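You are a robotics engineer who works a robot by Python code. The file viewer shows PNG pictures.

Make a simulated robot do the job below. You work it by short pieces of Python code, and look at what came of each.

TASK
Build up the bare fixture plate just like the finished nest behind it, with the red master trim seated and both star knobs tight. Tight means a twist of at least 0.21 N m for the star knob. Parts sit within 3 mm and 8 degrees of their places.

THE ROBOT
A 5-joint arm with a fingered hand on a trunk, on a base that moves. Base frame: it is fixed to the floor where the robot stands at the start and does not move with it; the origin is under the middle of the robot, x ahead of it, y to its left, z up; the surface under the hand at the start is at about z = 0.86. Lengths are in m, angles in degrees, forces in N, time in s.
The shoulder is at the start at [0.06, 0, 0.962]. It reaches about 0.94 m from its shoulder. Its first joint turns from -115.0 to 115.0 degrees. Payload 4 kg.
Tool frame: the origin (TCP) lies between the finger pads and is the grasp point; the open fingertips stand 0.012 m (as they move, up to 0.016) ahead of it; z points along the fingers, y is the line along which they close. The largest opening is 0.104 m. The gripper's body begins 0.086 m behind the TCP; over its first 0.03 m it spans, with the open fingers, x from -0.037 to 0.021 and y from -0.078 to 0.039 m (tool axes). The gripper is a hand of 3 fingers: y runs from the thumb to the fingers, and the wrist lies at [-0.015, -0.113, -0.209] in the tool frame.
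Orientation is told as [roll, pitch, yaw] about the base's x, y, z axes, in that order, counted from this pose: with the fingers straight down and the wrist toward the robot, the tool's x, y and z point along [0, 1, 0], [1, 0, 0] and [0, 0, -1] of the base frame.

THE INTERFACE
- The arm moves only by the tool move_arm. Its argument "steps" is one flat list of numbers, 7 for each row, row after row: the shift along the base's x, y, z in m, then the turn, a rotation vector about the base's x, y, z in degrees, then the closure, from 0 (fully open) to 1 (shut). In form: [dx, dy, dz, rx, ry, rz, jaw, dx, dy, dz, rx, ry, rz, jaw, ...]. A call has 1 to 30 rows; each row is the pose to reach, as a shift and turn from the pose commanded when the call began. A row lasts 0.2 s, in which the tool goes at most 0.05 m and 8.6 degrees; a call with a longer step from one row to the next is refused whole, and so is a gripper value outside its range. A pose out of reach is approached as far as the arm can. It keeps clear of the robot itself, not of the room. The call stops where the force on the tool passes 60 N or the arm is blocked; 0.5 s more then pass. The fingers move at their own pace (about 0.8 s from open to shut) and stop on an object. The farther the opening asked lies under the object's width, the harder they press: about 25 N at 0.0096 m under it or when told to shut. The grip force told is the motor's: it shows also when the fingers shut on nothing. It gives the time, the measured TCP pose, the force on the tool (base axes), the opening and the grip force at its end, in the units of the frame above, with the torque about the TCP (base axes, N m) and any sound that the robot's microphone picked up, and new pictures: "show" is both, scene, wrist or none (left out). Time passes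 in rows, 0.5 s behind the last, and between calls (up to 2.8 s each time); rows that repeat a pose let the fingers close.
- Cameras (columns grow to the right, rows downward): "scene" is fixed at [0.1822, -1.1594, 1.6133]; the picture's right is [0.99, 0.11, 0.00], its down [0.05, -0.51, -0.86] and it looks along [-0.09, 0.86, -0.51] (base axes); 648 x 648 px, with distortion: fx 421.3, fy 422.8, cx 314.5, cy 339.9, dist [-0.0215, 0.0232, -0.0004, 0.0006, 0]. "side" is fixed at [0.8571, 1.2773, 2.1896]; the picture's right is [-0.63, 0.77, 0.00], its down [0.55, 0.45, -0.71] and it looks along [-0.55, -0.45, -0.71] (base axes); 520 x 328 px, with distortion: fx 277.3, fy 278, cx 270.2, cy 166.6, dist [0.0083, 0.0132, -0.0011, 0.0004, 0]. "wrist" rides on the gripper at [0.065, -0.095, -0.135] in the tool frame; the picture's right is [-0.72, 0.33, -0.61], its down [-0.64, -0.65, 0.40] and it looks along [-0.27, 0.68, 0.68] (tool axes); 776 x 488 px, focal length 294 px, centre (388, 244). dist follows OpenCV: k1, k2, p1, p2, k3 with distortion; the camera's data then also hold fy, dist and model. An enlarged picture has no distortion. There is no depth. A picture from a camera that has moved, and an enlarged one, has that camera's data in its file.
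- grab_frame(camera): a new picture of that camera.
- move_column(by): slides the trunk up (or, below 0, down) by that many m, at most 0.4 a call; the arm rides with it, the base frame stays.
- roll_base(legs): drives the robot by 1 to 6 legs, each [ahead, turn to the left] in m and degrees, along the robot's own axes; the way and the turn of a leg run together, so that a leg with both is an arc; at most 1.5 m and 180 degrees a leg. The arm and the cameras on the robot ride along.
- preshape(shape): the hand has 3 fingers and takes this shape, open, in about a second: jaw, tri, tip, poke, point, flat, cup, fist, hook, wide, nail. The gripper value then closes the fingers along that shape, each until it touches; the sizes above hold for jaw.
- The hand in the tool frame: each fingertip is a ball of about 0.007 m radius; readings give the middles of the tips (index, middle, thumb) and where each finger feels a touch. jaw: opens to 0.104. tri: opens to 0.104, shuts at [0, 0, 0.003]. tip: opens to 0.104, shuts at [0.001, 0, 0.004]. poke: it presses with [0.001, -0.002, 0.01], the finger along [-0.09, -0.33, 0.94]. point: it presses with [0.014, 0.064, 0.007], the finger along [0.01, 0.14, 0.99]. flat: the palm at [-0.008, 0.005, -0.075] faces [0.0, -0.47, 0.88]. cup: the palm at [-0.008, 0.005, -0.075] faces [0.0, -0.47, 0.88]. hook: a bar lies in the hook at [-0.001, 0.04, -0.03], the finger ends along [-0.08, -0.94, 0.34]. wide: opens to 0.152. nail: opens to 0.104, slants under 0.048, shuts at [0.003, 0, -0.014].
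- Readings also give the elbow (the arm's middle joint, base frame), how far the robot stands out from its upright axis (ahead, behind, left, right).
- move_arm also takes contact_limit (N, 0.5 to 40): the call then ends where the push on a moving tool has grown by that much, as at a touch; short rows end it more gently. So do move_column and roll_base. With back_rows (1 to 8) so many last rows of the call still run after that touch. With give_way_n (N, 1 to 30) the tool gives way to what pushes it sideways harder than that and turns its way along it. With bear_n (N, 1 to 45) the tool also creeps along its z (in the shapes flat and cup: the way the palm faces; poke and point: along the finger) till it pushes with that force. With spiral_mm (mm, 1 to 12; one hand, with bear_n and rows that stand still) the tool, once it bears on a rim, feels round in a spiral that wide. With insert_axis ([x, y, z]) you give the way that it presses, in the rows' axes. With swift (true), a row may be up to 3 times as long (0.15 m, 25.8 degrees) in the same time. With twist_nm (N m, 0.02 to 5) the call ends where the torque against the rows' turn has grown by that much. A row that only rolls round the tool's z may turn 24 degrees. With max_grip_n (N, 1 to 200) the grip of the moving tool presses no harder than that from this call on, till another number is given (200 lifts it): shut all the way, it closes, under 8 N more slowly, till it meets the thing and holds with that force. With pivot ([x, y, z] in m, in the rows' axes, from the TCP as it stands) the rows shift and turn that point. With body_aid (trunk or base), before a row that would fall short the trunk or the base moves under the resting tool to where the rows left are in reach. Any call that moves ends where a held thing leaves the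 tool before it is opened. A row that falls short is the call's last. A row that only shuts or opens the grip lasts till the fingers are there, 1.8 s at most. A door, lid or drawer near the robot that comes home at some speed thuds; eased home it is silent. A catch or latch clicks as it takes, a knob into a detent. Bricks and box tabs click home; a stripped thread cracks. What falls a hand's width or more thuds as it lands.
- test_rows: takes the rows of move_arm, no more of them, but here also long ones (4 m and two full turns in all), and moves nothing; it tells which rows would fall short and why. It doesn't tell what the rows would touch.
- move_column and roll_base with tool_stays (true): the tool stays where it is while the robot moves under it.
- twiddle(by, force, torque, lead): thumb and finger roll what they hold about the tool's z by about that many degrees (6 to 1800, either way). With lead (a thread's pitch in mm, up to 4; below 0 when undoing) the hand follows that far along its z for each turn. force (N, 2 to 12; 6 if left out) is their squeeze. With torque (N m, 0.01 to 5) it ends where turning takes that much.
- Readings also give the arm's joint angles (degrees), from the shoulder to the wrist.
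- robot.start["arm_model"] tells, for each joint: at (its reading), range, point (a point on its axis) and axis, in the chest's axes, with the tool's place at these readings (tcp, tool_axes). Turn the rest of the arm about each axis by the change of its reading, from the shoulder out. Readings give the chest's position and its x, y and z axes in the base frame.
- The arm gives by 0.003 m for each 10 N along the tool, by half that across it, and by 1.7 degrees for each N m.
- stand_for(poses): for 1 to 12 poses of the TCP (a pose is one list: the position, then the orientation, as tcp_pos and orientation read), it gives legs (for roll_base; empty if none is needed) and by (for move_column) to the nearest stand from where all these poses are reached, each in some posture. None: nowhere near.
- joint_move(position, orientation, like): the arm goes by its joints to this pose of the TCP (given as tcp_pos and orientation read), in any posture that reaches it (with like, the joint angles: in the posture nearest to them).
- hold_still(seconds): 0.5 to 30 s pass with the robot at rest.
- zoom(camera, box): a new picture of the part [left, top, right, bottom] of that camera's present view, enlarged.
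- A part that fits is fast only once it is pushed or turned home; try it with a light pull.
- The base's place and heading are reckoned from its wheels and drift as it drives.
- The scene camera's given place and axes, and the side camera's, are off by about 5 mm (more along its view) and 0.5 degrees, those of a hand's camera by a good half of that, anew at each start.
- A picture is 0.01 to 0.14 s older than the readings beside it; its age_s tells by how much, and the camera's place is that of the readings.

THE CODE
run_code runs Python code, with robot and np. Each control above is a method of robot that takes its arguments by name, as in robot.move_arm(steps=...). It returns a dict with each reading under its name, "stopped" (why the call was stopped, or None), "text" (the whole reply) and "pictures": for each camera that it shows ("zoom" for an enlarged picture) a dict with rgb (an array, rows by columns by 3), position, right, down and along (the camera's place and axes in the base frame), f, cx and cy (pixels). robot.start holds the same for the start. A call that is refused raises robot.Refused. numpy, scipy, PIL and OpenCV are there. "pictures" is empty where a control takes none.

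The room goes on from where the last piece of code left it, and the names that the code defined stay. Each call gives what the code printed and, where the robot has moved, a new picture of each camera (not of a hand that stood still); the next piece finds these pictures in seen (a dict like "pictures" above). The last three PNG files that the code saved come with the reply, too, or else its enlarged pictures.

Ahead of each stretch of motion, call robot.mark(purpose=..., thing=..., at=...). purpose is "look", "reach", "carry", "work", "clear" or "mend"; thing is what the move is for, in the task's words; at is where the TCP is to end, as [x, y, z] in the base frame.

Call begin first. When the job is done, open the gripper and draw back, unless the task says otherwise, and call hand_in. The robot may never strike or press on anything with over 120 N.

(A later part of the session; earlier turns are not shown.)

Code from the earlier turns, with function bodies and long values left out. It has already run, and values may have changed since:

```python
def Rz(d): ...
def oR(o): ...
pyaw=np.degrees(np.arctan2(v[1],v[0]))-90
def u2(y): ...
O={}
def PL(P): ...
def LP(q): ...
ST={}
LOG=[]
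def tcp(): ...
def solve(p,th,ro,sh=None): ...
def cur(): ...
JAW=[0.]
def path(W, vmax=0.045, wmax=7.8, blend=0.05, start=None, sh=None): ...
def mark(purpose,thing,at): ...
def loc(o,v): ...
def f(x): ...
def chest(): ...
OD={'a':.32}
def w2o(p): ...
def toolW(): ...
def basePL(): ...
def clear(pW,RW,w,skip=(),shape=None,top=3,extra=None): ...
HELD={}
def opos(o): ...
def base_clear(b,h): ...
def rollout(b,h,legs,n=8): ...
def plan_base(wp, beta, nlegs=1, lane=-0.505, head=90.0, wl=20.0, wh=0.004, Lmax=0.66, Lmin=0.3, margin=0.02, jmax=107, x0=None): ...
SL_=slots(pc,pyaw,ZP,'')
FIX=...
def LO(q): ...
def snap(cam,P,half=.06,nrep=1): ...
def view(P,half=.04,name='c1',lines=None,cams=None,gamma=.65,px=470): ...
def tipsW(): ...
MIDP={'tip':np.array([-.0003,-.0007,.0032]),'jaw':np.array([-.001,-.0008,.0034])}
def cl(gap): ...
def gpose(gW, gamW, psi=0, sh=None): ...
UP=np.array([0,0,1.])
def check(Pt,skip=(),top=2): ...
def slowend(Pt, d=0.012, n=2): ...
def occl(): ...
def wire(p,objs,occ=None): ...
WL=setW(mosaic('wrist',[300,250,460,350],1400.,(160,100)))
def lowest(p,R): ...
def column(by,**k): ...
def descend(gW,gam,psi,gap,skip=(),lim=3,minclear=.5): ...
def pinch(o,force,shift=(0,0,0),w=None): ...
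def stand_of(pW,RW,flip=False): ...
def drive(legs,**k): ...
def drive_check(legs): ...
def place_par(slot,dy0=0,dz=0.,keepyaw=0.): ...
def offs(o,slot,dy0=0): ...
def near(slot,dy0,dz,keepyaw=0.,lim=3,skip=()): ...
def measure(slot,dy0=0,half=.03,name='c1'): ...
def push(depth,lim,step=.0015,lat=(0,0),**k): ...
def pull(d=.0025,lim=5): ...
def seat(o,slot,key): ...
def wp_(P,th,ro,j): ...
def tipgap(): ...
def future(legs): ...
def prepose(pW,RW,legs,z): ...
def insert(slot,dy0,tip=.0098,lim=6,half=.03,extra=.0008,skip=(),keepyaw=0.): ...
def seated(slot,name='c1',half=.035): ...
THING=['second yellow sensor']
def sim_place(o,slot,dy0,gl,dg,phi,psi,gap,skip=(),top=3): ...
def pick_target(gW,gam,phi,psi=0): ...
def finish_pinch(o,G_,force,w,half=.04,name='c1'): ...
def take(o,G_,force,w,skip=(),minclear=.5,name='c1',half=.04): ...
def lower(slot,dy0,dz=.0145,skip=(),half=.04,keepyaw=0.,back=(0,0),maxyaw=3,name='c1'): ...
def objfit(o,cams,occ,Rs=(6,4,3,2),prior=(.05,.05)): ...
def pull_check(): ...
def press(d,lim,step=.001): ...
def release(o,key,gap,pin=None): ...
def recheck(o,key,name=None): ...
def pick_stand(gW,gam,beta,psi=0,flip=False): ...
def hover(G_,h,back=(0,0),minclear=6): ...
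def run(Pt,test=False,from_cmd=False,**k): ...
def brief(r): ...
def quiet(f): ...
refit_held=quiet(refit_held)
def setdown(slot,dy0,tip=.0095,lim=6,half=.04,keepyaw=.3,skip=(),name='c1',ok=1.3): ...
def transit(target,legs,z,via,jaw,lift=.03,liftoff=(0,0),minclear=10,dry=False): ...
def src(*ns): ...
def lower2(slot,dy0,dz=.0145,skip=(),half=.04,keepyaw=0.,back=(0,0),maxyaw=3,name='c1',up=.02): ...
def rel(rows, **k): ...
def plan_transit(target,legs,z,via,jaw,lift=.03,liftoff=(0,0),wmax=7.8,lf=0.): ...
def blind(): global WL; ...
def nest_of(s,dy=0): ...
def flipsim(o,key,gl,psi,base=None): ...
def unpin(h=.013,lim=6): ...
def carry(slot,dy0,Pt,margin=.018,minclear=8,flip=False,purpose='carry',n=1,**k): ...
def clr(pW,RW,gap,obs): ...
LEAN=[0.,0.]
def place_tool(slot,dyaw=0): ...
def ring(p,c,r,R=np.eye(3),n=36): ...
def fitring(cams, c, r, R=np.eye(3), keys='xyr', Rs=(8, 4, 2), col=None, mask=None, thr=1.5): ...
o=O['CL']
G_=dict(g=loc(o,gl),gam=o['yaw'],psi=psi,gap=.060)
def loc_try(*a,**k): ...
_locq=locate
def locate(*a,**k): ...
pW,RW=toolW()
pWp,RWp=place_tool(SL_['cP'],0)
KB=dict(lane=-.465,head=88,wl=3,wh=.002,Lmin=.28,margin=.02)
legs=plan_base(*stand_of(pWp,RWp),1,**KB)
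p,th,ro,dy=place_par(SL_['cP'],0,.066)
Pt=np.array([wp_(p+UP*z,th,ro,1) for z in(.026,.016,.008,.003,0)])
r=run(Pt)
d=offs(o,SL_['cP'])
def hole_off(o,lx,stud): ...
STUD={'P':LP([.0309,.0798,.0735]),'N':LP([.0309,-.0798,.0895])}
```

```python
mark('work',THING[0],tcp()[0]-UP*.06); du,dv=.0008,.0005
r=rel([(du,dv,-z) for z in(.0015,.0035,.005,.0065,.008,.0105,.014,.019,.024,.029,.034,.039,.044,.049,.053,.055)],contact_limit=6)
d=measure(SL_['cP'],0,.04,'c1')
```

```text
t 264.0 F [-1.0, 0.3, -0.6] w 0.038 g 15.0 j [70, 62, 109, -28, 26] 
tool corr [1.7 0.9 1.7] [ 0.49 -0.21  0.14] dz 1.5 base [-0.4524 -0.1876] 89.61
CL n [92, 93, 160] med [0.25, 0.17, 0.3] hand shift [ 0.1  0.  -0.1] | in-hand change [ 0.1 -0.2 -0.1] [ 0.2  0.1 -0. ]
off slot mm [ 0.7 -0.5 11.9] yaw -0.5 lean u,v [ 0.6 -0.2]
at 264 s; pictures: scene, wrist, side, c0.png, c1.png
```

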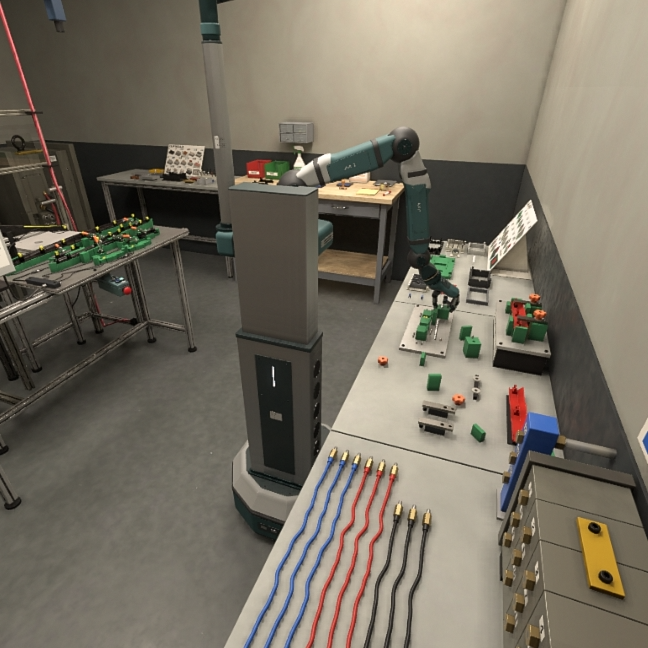

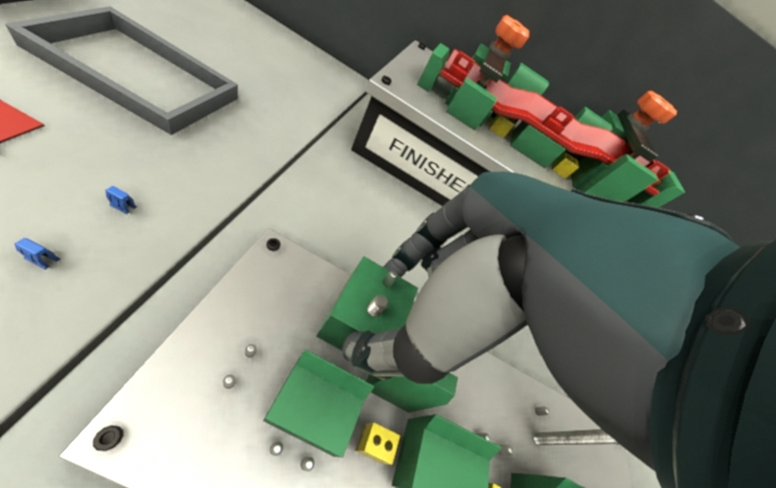

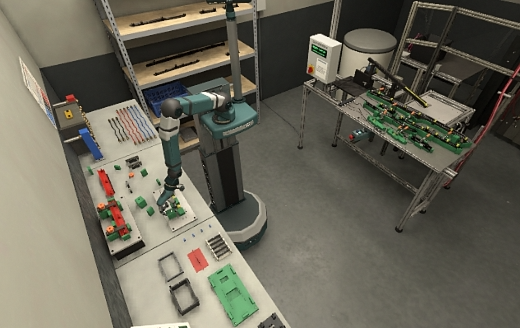

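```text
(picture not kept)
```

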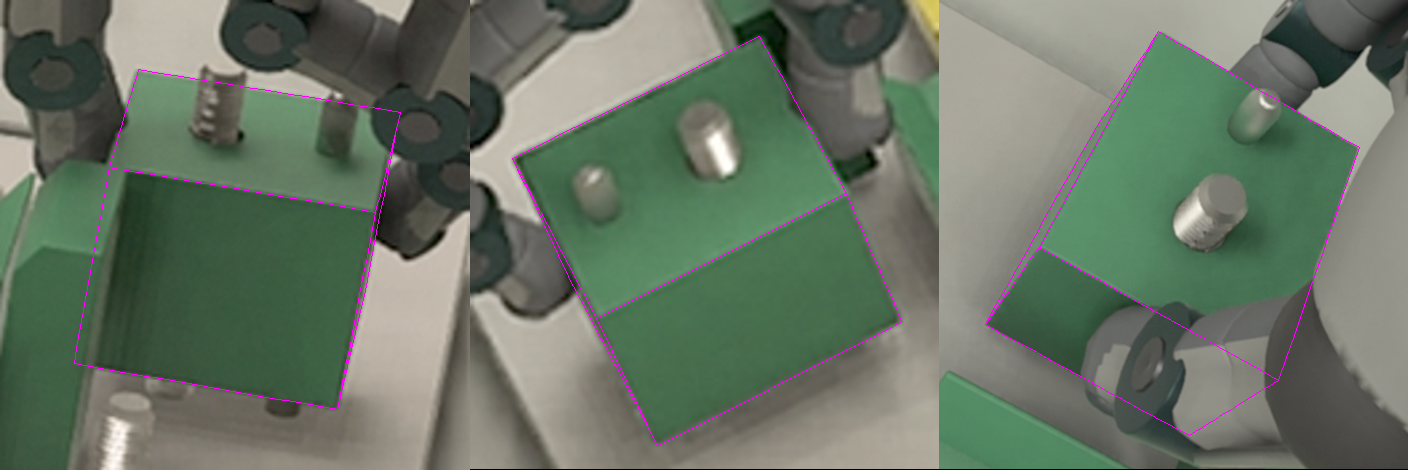

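```python
def settle(o,key,gap,dz=.0008,half=.04,name='c1'):
    mark('clear',THING[0],tcp()[0]+UP*.05); r=rel([(0,0,dz,cl(gap))]*3); HELD.clear(); s=SL_[key]
    o.update(z=s['z']+.001,rx=0,ry=0); locate(False,Rs=(10,5,3,2)); c=opos(s)+UP*s['h']/2
    cams=[snap('scene',c,half),snap('side',c,half),WL]; objfit(o,cams,[x for x in occl() if x is not o],Rs=(12,8,5,3,2)); d=offs(o,s)
    view(c,half,name,lambda c:wire(c,[o]),cams=cams)
    ok=abs(d[2])<1 and np.hypot(d[0],d[1])<1.5
    if ok:
        o.update(z=s['z'],rx=0,ry=0)
        for k in [k for k in FIX if k.startswith('pin_'+key)]: FIX.pop(k)
    return ok
r=rel([(-.0004,.0004,-z) for z in(.002,.0035,.005,.0065,.008)],contact_limit=4); d=measure(SL_['cP'],0,.04,None)
if d[2]<6.5: print(settle(o,'cP',.052))
```

```text
t 265.5 F [-0.3, -0.2, -0.1] w 0.038 g 15.7 j [70, 63, 108, -29, 26] 
tool corr [-0.8  1.   0.4] [ 0.22 -0.25 -0.02] dz 1.8 base [-0.453  -0.1864] 89.58
CL n [82, 90, 161] med [0.23, 0.18, 0.41] hand shift [ 0.2 -0.1 -0.2] | in-hand change [-0.4  0.   0.1] [ 0.2 -0.4  0. ]
off slot mm [0.5 0.5 3.1] yaw -0.5 lean u,v [0.7 0.2]
t 266.8 F [-0.3, 0.1, -0.4] w 0.0522 g 0.1 j [70, 63, 108, -29, 26] 
tool corr [-0.2  0.2  0.4] [ 0.08 -0.15 -0.05] dz 2.0 base [-0.4532 -0.1858] 89.54
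CL n [101, 99, 162] med [0.38, 0.17, 0.41] hand shift [ 0.  -0.2 -0.3]
off slot mm [ 0.7  0.2 -0.2] yaw -0.3 lean u,v [-0.1 -0.1]
True
at 267 s; pictures: scene, wrist, side, c0.png, c1.png
```

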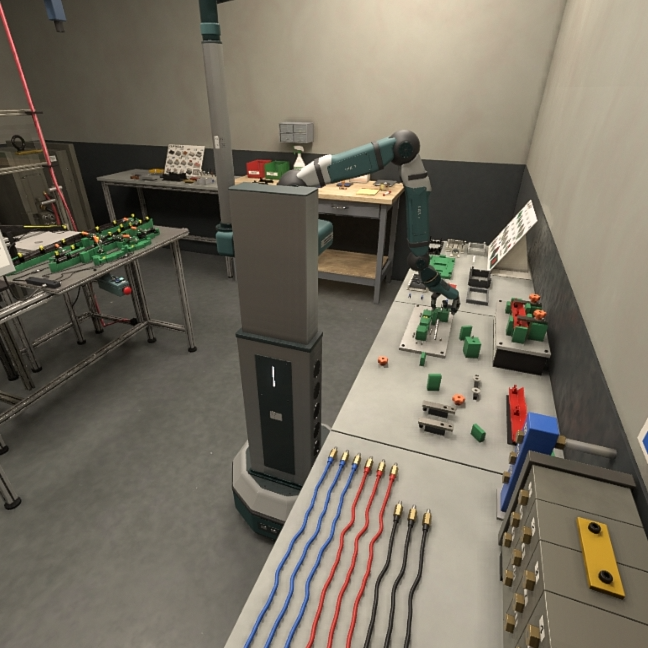

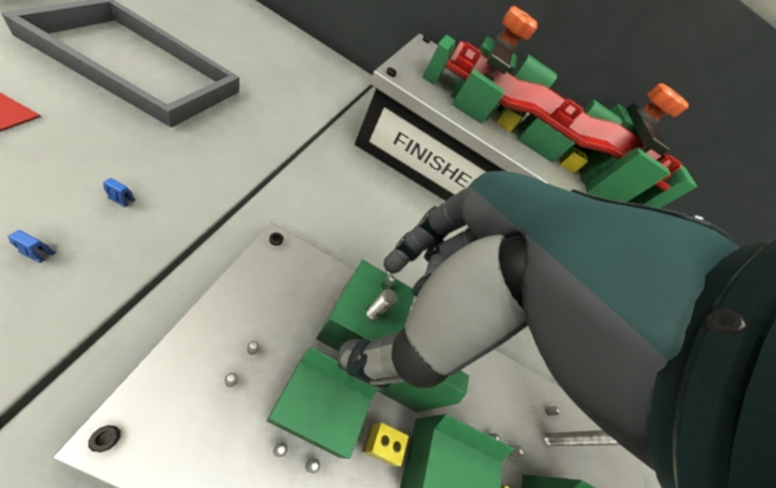

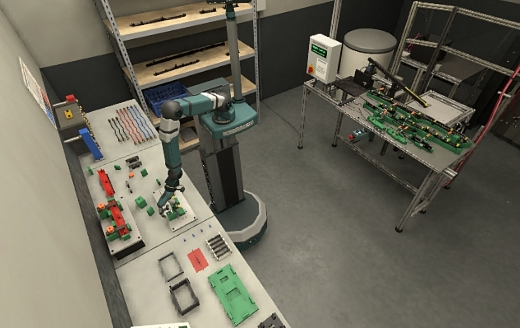

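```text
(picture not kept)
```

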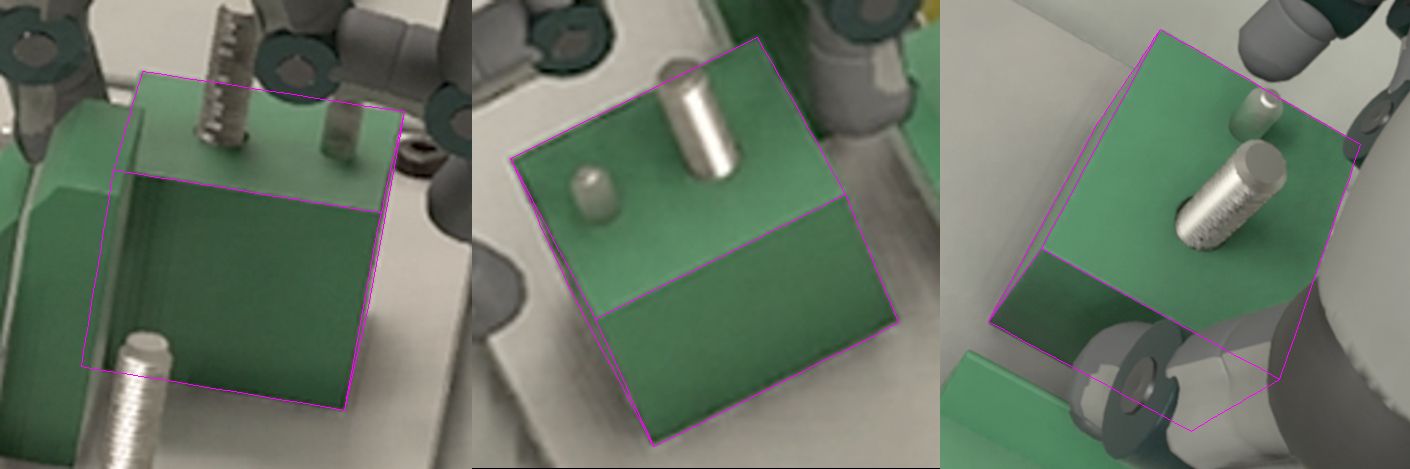

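```python
def reach(G_,h,up,via=(),liftoff=(0,0),minclear=1,dry=False,vmax=.045):
    # no base move: up from here, over, and down to h above the grasp
    p,th,ro,phi=gpose(G_['g'],G_['gam'],G_['psi']); c0=cur(); j=cl(G_['gap']); s0=np.r_[c0[:3]+UP*.004,c0[3:],JAW[0]]; print('lean',round(phi,1))
    W=[wp_(c0[:3]+UP*up+Rz(pyaw-OD['a'])@[*liftoff,0],*c0[3:],JAW[0])]+[wp_(LO(q),c0[3]+(th-c0[3])*s,c0[4]+(ro-c0[4])*s,JAW[0]+(j-JAW[0])*s) for q,s in via]+[wp_(p+UP*(h+.05),th,ro,j),wp_(p+UP*h,th,ro,j)]
    Pt=np.r_[[s0],slowend(path(W,vmax=vmax,blend=.04,start=s0))]; m,b=check(Pt); assert m>minclear and not b
    if dry: return
    mark('reach',THING[0],p); r=run(Pt); assert not r['stopped']; locate(False,Rs=(12,6,3,2))
o=O['G2']; THING[0]='short front guide'; gl=np.array([0,0,.021]); G_=dict(g=loc(o,gl),gam=o['yaw'],psi=0,gap=.030)
phi=gpose(G_['g'],G_['gam'],0)[3]; print([clr(*pick_target(opos(SL_['fP'])+gl+UP*dz,SL_['fP']['yaw'],phi,0),.022,[FIX['studP'],O['G1'],O['SL'],O['CL']]) for dz in(0,.003,.006)])
reach(G_,.026,.055,via=[((0,-.02,.135),.4),((-.005,-.13,.125),.8)],liftoff=(-.002,.002))
r=take(o,G_,10,.0138)
```

```text
[(-4.117097149858661, 'SL'), (-1.1170971498586586, 'SL'), (1.882902850141344, 'SL')]
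lean -9.9
clear: CL/3 studP/15 studP/37 G1/52 G1/66 studN/38 studN/31 studN/55 G2/74 G2/53 G2/24 G2/18 G2/14
t 269.8 F [-0.6, 0.7, -0.3] w 0.0312 g 0.0 j [102, 60, 118, -37, -16] 
tool corr [-0.3  0.3 -0.6] [-0.03 -0.35  0.37] dz 1.1 base [-0.4535 -0.1886] 89.91
clear: G2/10 G2/8 G2/8 G2/8
t 271.2 F [-0.1, 0.7, -0.1] w 0.0312 g 0.1 j [102, 65, 116, -38, -16] 
tool corr [-0.8 -0.1  1. ] [ 0.01 -0.2  -0.03] dz 2.1 base [-0.4544 -0.1886] 89.87
pinch off target [0.2 0.9 1.2]
t 273.3 F [-0.4, 0.3, -0.3] w 0.0115 g 9.7 j [102, 65, 115, -38, -16] 
    tips [[0.0009, 0.0081, 0.0044], [-0.0093, -0.0034, -0.0539], [0.0001, -0.0142, 0.0032]]
tool corr [-0.5 -0.2 -0.5] [ 0.09 -0.26 -0.02] dz 1.6 base [-0.4551 -0.1885] 89.85
G2 n [80, 50, 141] med [0.15, 0.34, 0.22] hand shift [0.2 0.1 0.1] | in-hand change [-0.1 -1.2 -0.8] [-0.4  0.  -2.5]
tips in part [[  9.7   0.7  19.3]
 [-12.6   1.1  20.7]]
at 273 s; pictures: scene, wrist, side, c0.png, c1.png
```

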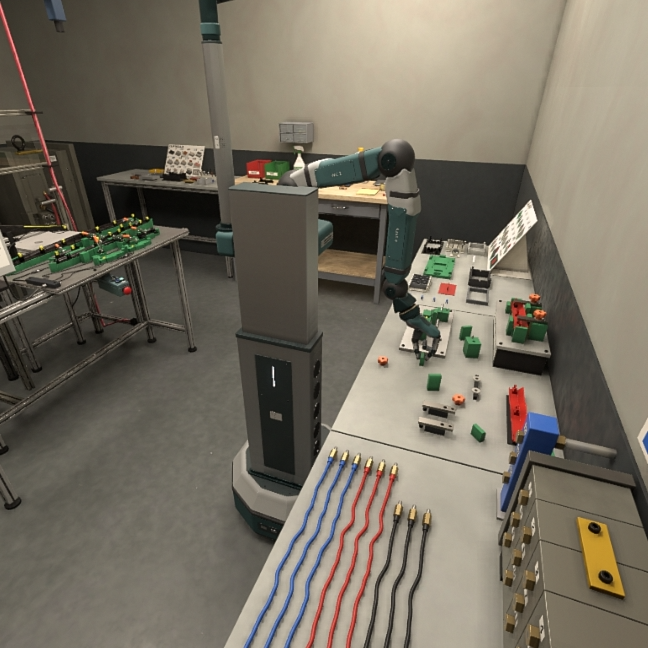

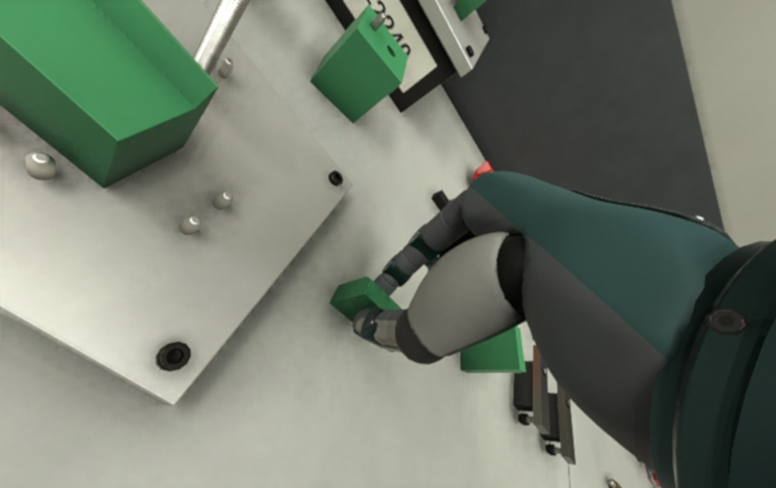

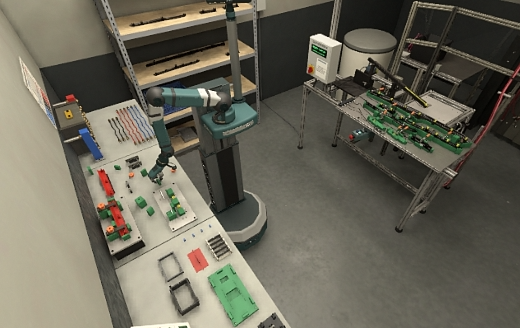

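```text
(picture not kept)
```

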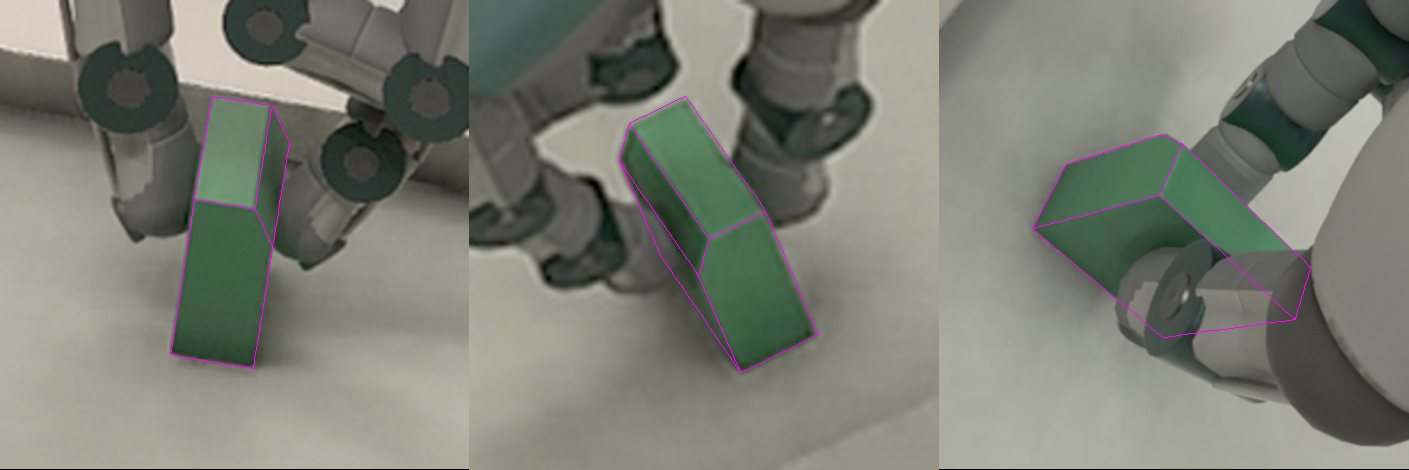

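```python
pWp,RWp=place_tool(SL_['fP'],0); print(stand_of(pWp,RWp))
for h_ in(90,75,65,55): print(h_,[round(base_clear(np.array([u_,.11]),h_)*1e3) for u_ in(-.50,-.51,-.52,-.53)])
KB=dict(lane=-.515,head=64,wl=3,wh=.02,Lmin=.28,margin=.02); legs=plan_base(*stand_of(pWp,RWp),2,x0=[[.17,45],[.16,-70]],**KB)
b1,h1=rollout(*basePL(),legs)[-1]; sh=(w2o(LP([*(b1+.06*u2(h1)[:2]),0]))*[1,1,0]+[0,0,chest()[0][2]],h1+pyaw-OD['a'])
g3=loc(O['G3'],[0,0,.041]); p,th,ro,phi=gpose(g3,O['G3']['yaw'],0,sh); print(phi,solve(p,th,ro,sh)[1:],clear(*pick_target(g3,O['G3']['yaw'],phi,0),.03,skip=('G3',)))
print([clr(*pick_target(opos(SL_['fN'])+[0,0,.041+dz],SL_['fN']['yaw'],phi,0),.022,[FIX['studN'],O['SH'],SL_['eN']]) for dz in(0,.003,.006)])
Pt,m,b=plan_transit((pWp,RWp),legs,.13,[],1,lift=.05,wmax=8.4); print(basePL())
```

```text
(array([-0.1514,  0.106 ,  0.2448]), np.float64(-15.11841098626499))
90 [22, 32, 42, 52]
75 [7, 16, 25, 34]
65 [21, 31, 40, 50]
55 [24, 34, 44, 54]
legs [[0.2185, 27.16], [0.123, -52.65]] end [-0.507  0.141] 64.4 wrist r 0.341 clear 0.02 cost 0.58
18.271440595869183 (array([111.884 ,  89.0113,  42.7309,   7.5826,  28.7517]), np.float64(0.6735751124047484), np.float64(-64.34659445262892)) [(33.9, 'table', 0), (46.5, 'K2', 0), (65.4, 'bar1', 31)]
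[(0.5327839861524108, 'SH'), (3.5327839861524133, 'SH'), (6.532783986152416, 'SH')]
prepose [-0.0072 -0.0415  0.13  ] 142.0 -15.9 res -0.0
clear: table/4 table/27 plate/48 SH/45 SH/27 studN/24 studN/27 studN/36
8 rows
(array([-0.4549, -0.1884]), np.float64(89.85197529121922))
at 273 s; pictures: none, as the robot has not moved
```

```python
KB=dict(lane=-.51,head=56,wl=3,wh=.03,Lmin=.28,margin=.02,x0=[[.22,28],[.12,-60]]); legs=plan_base(*stand_of(pWp,RWp),2,**KB)
Pt,m,b=plan_transit((pWp,RWp),legs,.13,[],1,lift=.06,wmax=8.4); assert m>2 and not b
carry(SL_['fP'],0,Pt,n=2,**KB); offs(o,SL_['fP']); print(ST['fingertips'])
```

```text
legs [[0.2363, 25.15], [0.1049, -58.61]] end [-0.498  0.141] 56.4 wrist r 0.324 clear 0.02 cost 0.62
prepose [-0.0393  0.0145  0.13  ] 142.0 -15.9 res -0.0
clear: table/4 table/29 plate/55 SH/44 SH/29 SH/36 SH/49 G1/59 G1/56
9 rows
t 276.3 F [0.4, 0.3, 0.1] w 0.0115 g 9.9 j [71, 45, 132, -35, -16] 
tool corr [ 0.6  1.4 -0. ] [ 0.43 -0.05  0.04] dz 1.7 base [-0.4541 -0.1872] 89.9
G2 n [71, 46, 143] med [0.39, 0.16, 0.28] hand shift [-0.3 -0.2 -0.2] | in-hand change [ 0.5 -0.3 -0.8] [0.2 0.3 0.8]
G2 n [70, 45, 143] med [0.25, 0.18, 0.29] hand shift [-0.1 -0.  -0. ] | in-hand change [-0.  0.  0.] [-0. -0. -0.]
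(array([-0.1517,  0.1048,  0.2439]), np.float64(-14.613946847346227))
legs [[0.2408, 24.82], [0.0947, -58.01]] end [-0.499  0.137] 56.7 wrist r 0.324 clear 0.02 cost 0.62
drive: hand (56.7, 'other') base [92, 66, 35, 33, 36, 34, 41, 40, 31, 16, 22, 21]
t 280.9 F [-0.2, -0.3, -0.7] w 0.0119 g 10.6 j [71, 45, 132, -35, -16] 
    base by wheels [-0.501  0.13 ] 56.0
tool corr [ 1.2 -0.5 -0.8] [ 0.05 -0.18  0.1 ] dz 0.6 base [-0.4967  0.1371] 56.14
G2 n [73, 58, 142] med [0.35, 0.16, 0.17] hand shift [-0.3 -0.1 -0.1] | in-hand change [ 0.9  0.3 -0.4] [3.1 0.5 6.8]
yaw left -7.291934741972294 [(-4.9, 'SL', 0), (9.4, 'pin_fP0', 41), (10.0, 'pin_fP1', 0)]
off slot mm [ 0.6 -3.7 94.3] yaw -8.2 lean u,v [ 1.8 -0.9]
[[0.001, 0.0105, 0.0043], [-0.009, -0.0013, -0.0588], [0.002, -0.013, 0.0015]]
at 281 s; pictures: scene, wrist, side, c0.png
```

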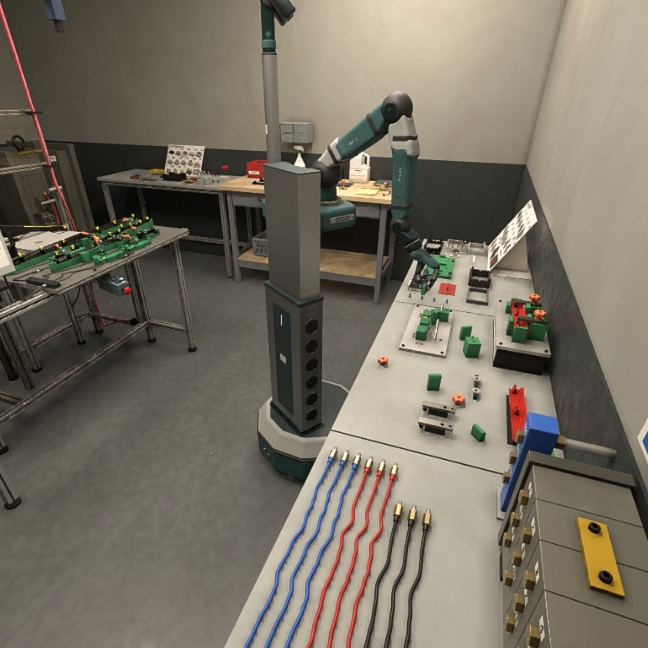

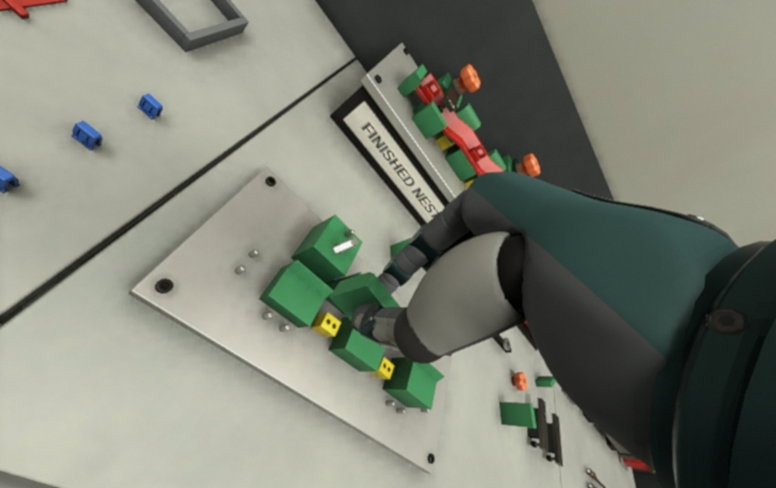

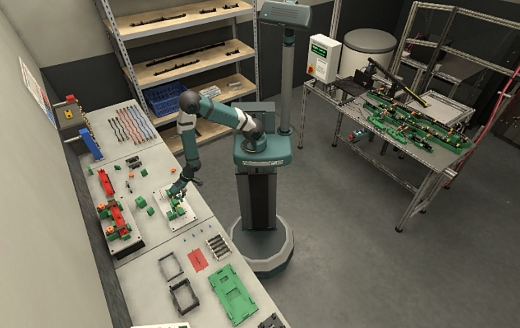

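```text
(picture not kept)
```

```python
refit_held(name=None); refit_held(name='c1',half=.03); offs(o,SL_['fP']); print(((tipsW()-opos(o))@oR(o)*1e3).round(1)[[0,2]]); print(LOG[-1]['text'])
```

```text
G2 n [72, 58, 142] med [0.29, 0.21, 0.18] hand shift [-0.1 -0.  -0. ] | in-hand change [-0.   0.1  0.1] [ 0.   0.  -0.1]
G2 n [72, 57, 142] med [0.29, 0.27, 0.18] hand shift [-0. -0.  0.] | in-hand change [-0.  0.  0.] [ 0. -0. -0.]
off slot mm [ 0.5 -3.9 94.2] yaw -8.2 lean u,v [ 1.9 -0.9]
[[ 11.3   1.1  19. ]
 [-12.3   0.4  20.8]]
time_s: 280.9
tcp_pos: [0.4476, 0.2669, 0.9906]
orientation: [-9.6, -0.1, -19.6]
wrist_force: [-0.2, -0.3, -0.7]
ft_torque: [0.0, 0.0, 0.02]
gripper_width: 0.0119
grasp_force: 10.6
shape: tip
fingertips: [[0.001, 0.0105, 0.0043], [-0.009, -0.0013, -0.0588], [0.002, -0.013, 0.0015]]
touch: [[0.0014, 0.0063, 0.0031], -, [0.0018, -0.0086, 0.0026]]
joint angles: [71.4, 44.9, 0.0, 132.0, 0.0, -35.2, -15.7]
elbow: [0.2973, 0.3531, 1.5508]
trunk travel left (down, up): [-0.85, 0.14]
robot x, y, heading: [0.0287, 0.459, 39.1]
stands out: [0.286, 0.286, 0.326, 0.452]
chest position: [0.0268, 0.4564, 1.3372]
chest axes: [[0.7753, 0.6316, 0.0002], [-0.6316, 0.7753, 0.0001], [-0.0001, -0.0002, 1.0]]
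at 281 s; pictures: c1.png
```

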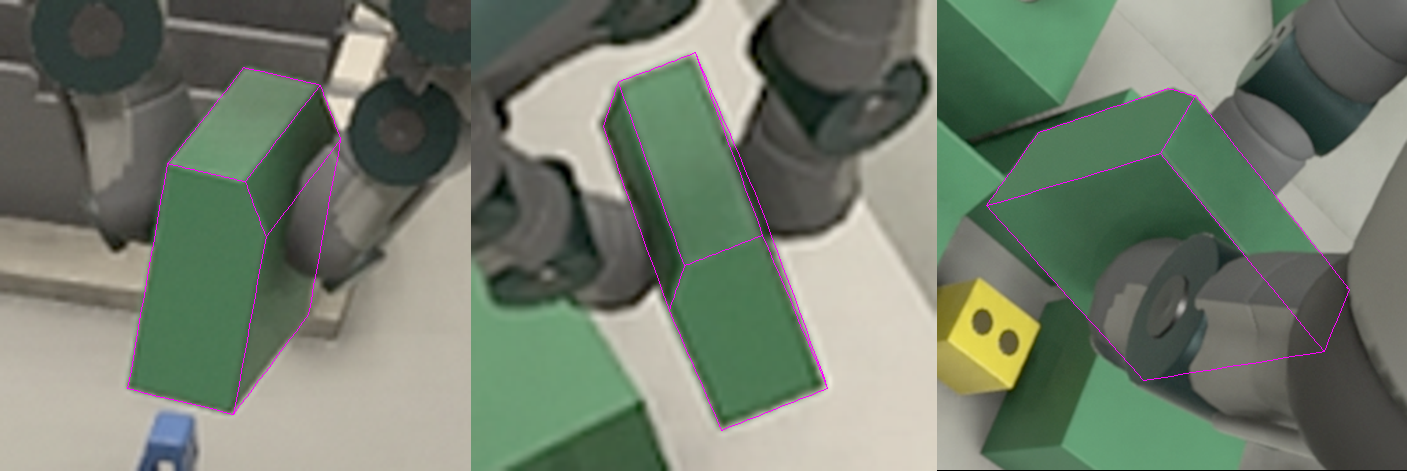

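```python
LEAN[:]=[0,.8]; pWp,RWp=place_tool(SL_['fP'],0); KB=dict(lane=-.52,head=57,wl=1,wh=.01,Lmin=.28,margin=.018); legs=plan_base(*stand_of(pWp,RWp),1,**KB)
assert drive_check(legs)>8; mark('carry',THING[0],w2o(pWp)); r=drive(legs); locate(True,Rs=(16,8,4,2)); refit_held(name=None); refit_held(name=None); print(ST['fingertips'])
LEAN[:]=[0,0]; print(place_par(SL_['fP'],0,.0145))
```

```text
legs [[-0.0517, 0.7]] end [-0.526  0.094] 56.8 wrist r 0.334 clear 0.024 cost 0.05
drive: hand (64.5, 'G1') base [25, 30, 36, 41, 46, 51]
t 282.5 F [-0.2, 0.1, 0.2] w 0.0121 g 10.2 j [71, 45, 132, -35, -16] 
    base by wheels [-0.527  0.095] 56.8
tool corr [-0.4 -0.3  1.7] [ 0.2  -0.11  0.35] dz 2.2 base [-0.5262  0.0937] 56.89
G2 n [71, 44, 144] med [0.42, 0.33, 0.21] hand shift [-0.2 -0.  -0.2] | in-hand change [-0.7 -0.1  0.3] [ 0.9 -0.2 -1.7]
G2 n [71, 44, 144] med [0.3, 0.31, 0.2] hand shift [-0.   0.  -0.1] | in-hand change [ 0.  0. -0.] [-0.  0. -0.]
[[0.001, 0.0105, 0.0043], [-0.009, -0.0013, -0.0588], [0.0015, -0.0128, 0.0025]]
(array([0.4466, 0.2699, 0.9086]), np.float64(138.80352469658237), np.float64(-15.549723530995381), -0.1703145694794822)
at 282 s; pictures: scene, wrist, side, c0.png
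```

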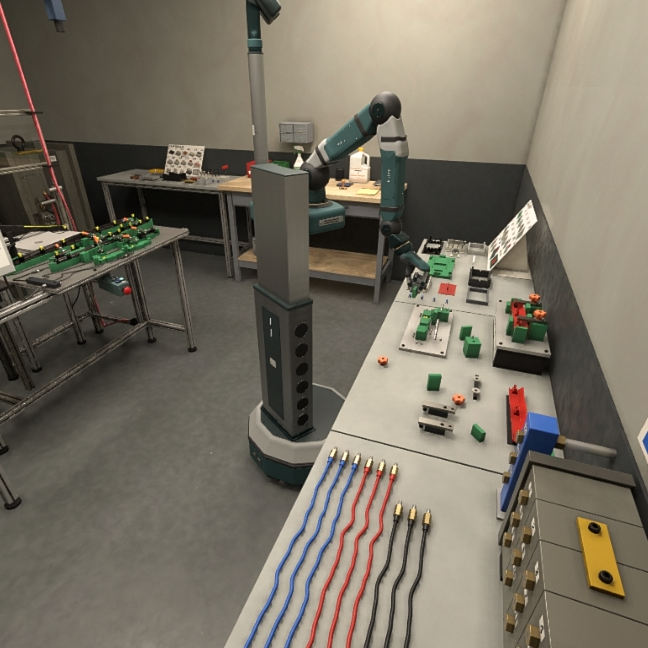

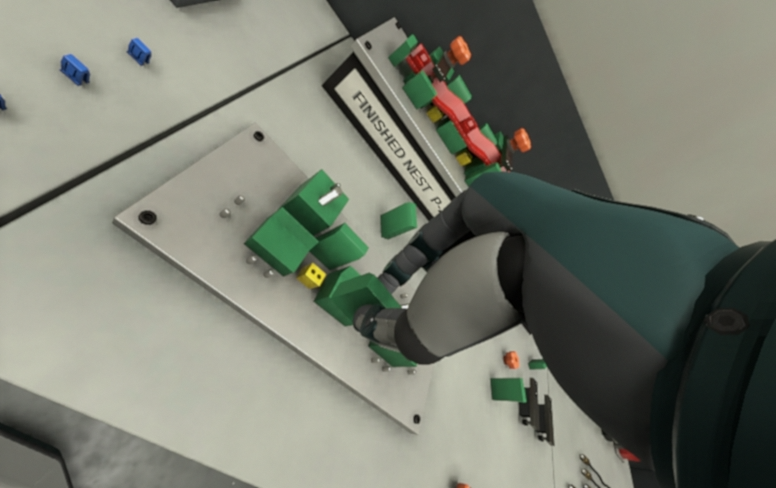

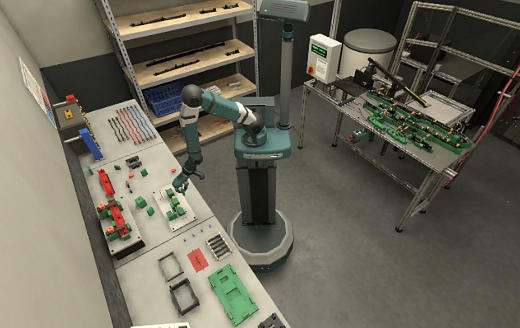

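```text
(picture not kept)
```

```python
d=lower2(SL_['fP'],0,dz=.020,back=(-.003,0),maxyaw=2.5,half=.035)
```

```text
yaw left -0.17
clear: SM/73 G1/68 G1/53 SL/38 SL/22 SL/15 SL/10 SL/6 SL/3
t 284.6 F [-0.2, -0.2, 0.2] w 0.0111 g 9.5 j [65, 60, 123, -44, -15] 
[[0.001, 0.0105, 0.0043], [-0.009, -0.0013, -0.0588], [-0.0007, -0.0129, 0.0023]]
tool corr [-0.  -0.6 -0.7] [ 0.24 -0.04  0.1 ] dz 1.2 base [-0.5261  0.0926] 56.99
G2 n [72, 51, 143] med [0.23, 0.49, 0.21] hand shift [-0.2 -0.1 -0.1] | in-hand change [-0.6 -0.7 -0.5] [-0.8 -0.3 -5.3]
off slot mm [-0.7 -1.  19.9] yaw 5.1 lean u,v [0.1 0.5]
G2 n [74, 51, 143] med [0.21, 0.53, 0.22] hand shift [-0.1 -0.  -0. ] | in-hand change [-0.  0.  0.] [-0. -0. -0.]
off slot mm [-0.7 -1.  19.8] yaw 5.2 lean u,v [0.  0.5]
at 285 s; pictures: scene, wrist, side, c0.png, c1.png
```

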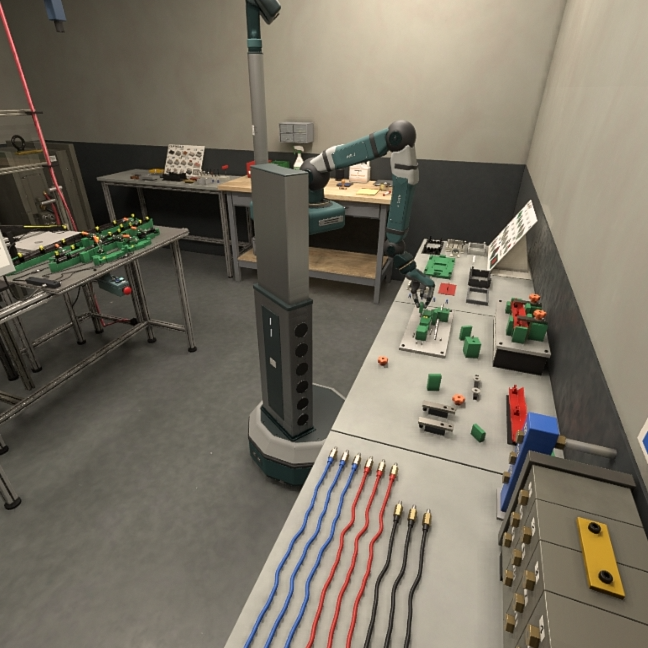

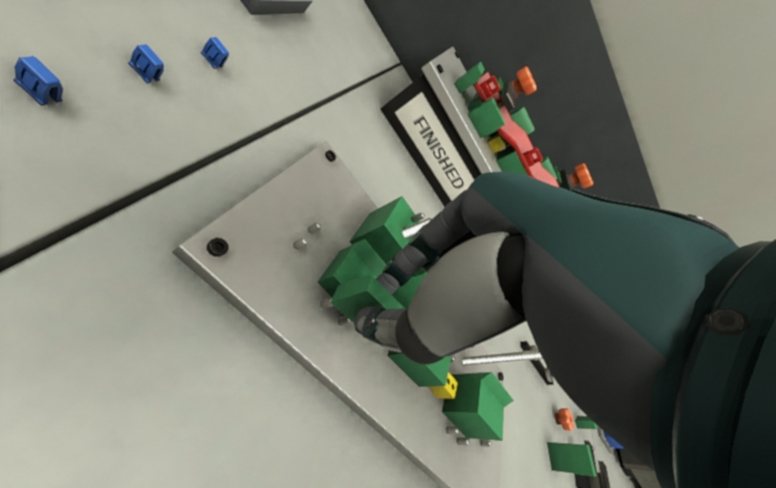

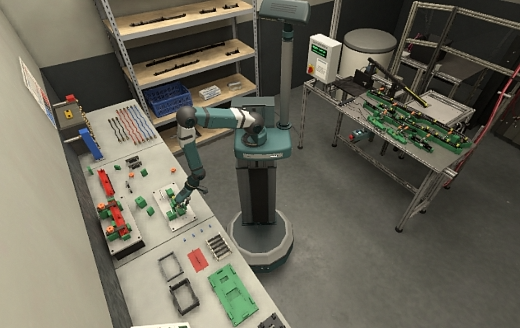

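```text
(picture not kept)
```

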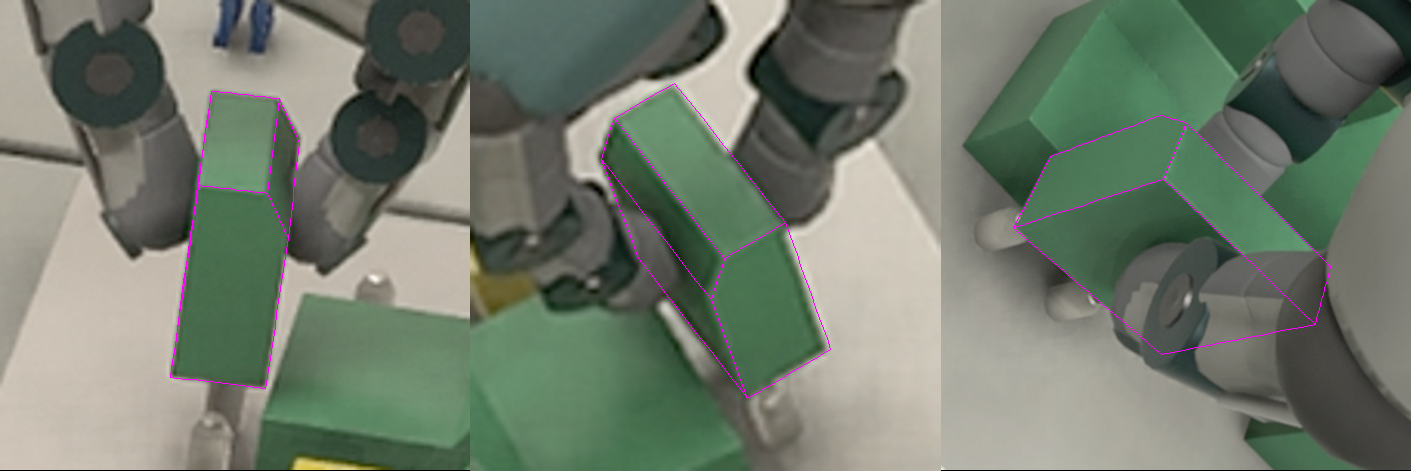

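```python
def thread(slot,zs,keepyaw=.5,side=(0,0),lim=3):
    p,th,ro,dy=place_par(slot,0,0.,keepyaw); sd=Rz(pyaw-OD['a'])@[*side,0]; n=len(zs)
    Pt=np.array([wp_(p+UP*z+sd*(1 if i<n-2 else .5 if i==n-2 else 0),th,ro,JAW[0]) for i,z in enumerate(zs)]); return run(Pt,contact_limit=lim)
mark('work',THING[0],tcp()[0]-UP*.014); r=thread(SL_['fP'],[.0185,.016,.013,.011,.0098],side=(-.0008,0)); d=measure(SL_['fP'],0,.035,'c1')
```

```text
t 285.9 F [-0.5, -0.7, -0.7] w 0.0108 g 9.7 j [66, 62, 122, -45, -12] 
tool corr [0.6 0.  0.3] [-0.06 -0.22 -0.06] dz 1.3 base [-0.5258  0.093 ] 56.92
G2 n [67, 48, 143] med [0.47, 0.37, 0.18] hand shift [-0.4 -0.2 -0.2] | in-hand change [0.3 0.3 0.1] [-0.8 -0.1  1.6]
off slot mm [ 0.5  0.5 10.1] yaw 1.1 lean u,v [-1.3 -1.6]
at 286 s; pictures: scene, wrist, side, c0.png, c1.png
```

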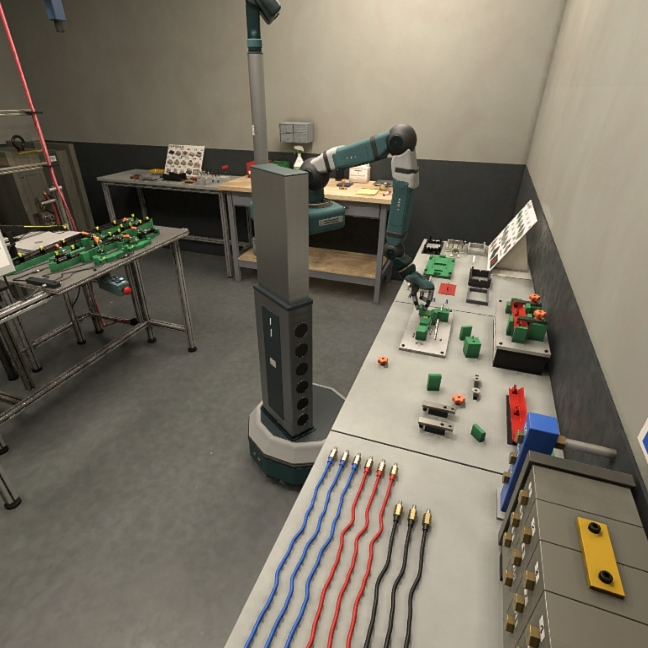

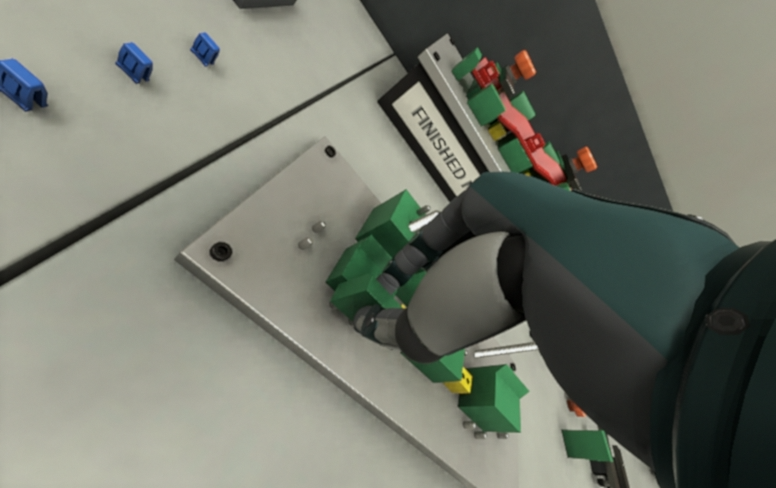

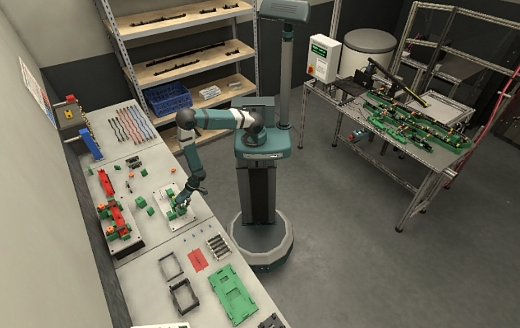

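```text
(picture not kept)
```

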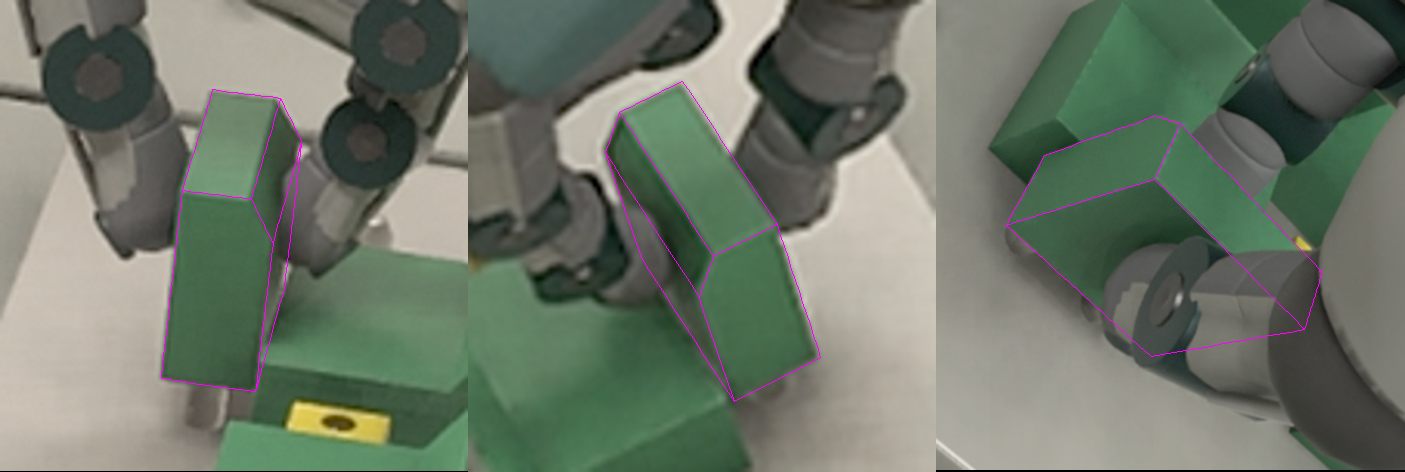

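```python
r=rel([(-.0003,-.0004,-z) for z in(.001,.0022,.0034,.0046,.0056)],contact_limit=3); d=measure(SL_['fP'],0,.035,'c2')
if d[2]<6.8 and np.hypot(d[0],d[1])<1.2: print(settle(o,'fP',.021,half=.035))
```

```text
t 287.6 F [0.2, -0.6, 0.6] w 0.0109 g 10.4 j [66, 63, 122, -46, -12] STOP stopped in row 5: the force on the tool changed by as much as was aske
tool corr [ 0.7 -0.9 -1. ] [-0.11 -0.12 -0.12] dz 0.1 base [-0.5256  0.0931] 56.8
G2 n [63, 46, 140] med [0.61, 0.35, 0.29] hand shift [-0.3 -0.1 -0.1] | in-hand change [0.3 0.1 0. ] [-0.4  0.6  0.3]
off slot mm [ 0.4 -0.1  5.9] yaw 0.9 lean u,v [-1.9 -2.3]
t 289.4 F [0.0, 0.6, 0.6] w 0.0232 g 0.1 j [66, 63, 122, -46, -12] 
tool corr [0.3 0.  0.3] [ 0.16 -0.11  0.01] dz 0.3 base [-0.5254  0.0928] 56.81
G2 n [62, 48, 151] med [0.43, 0.28, 0.19] hand shift [-0.4 -0.1 -0.2]
off slot mm [0.3 0.3 0.2] yaw -0.4 lean u,v [-0.   0.2]
True
at 289 s; pictures: scene, wrist, side, c2.png, c0.png, c1.png
```

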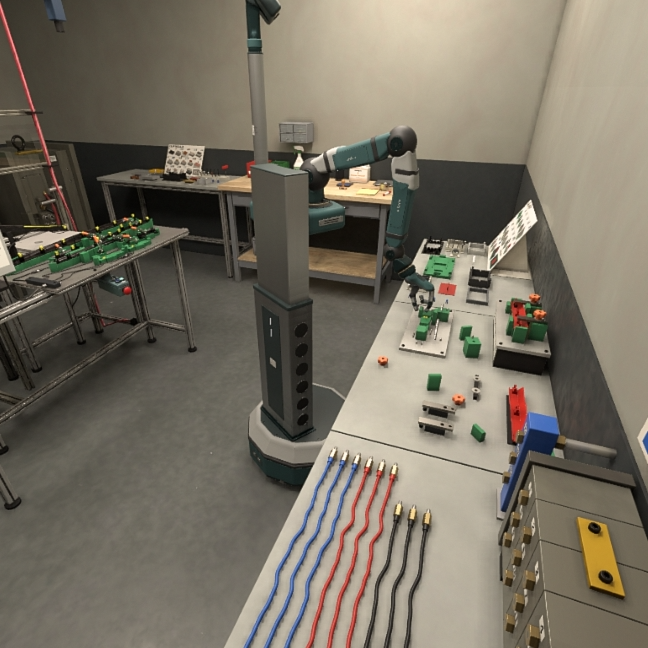

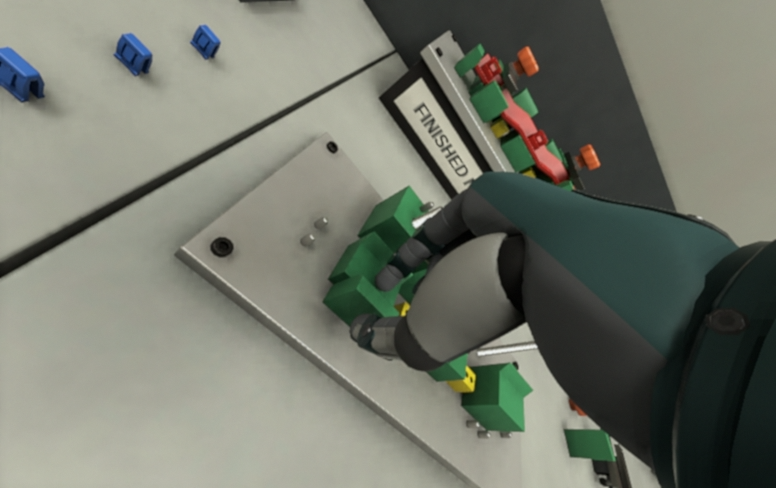

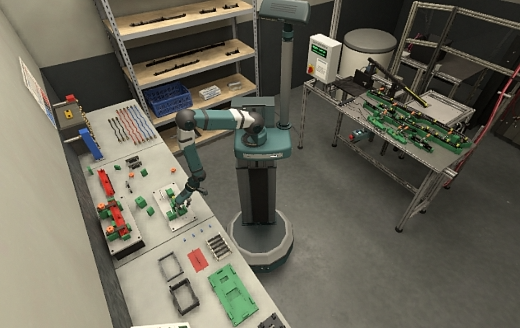

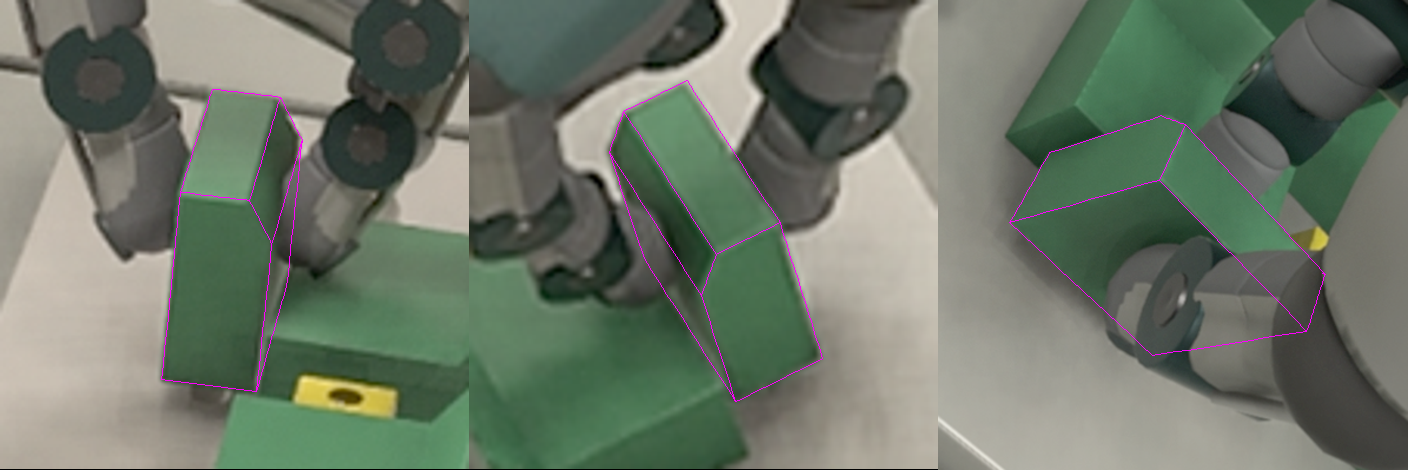

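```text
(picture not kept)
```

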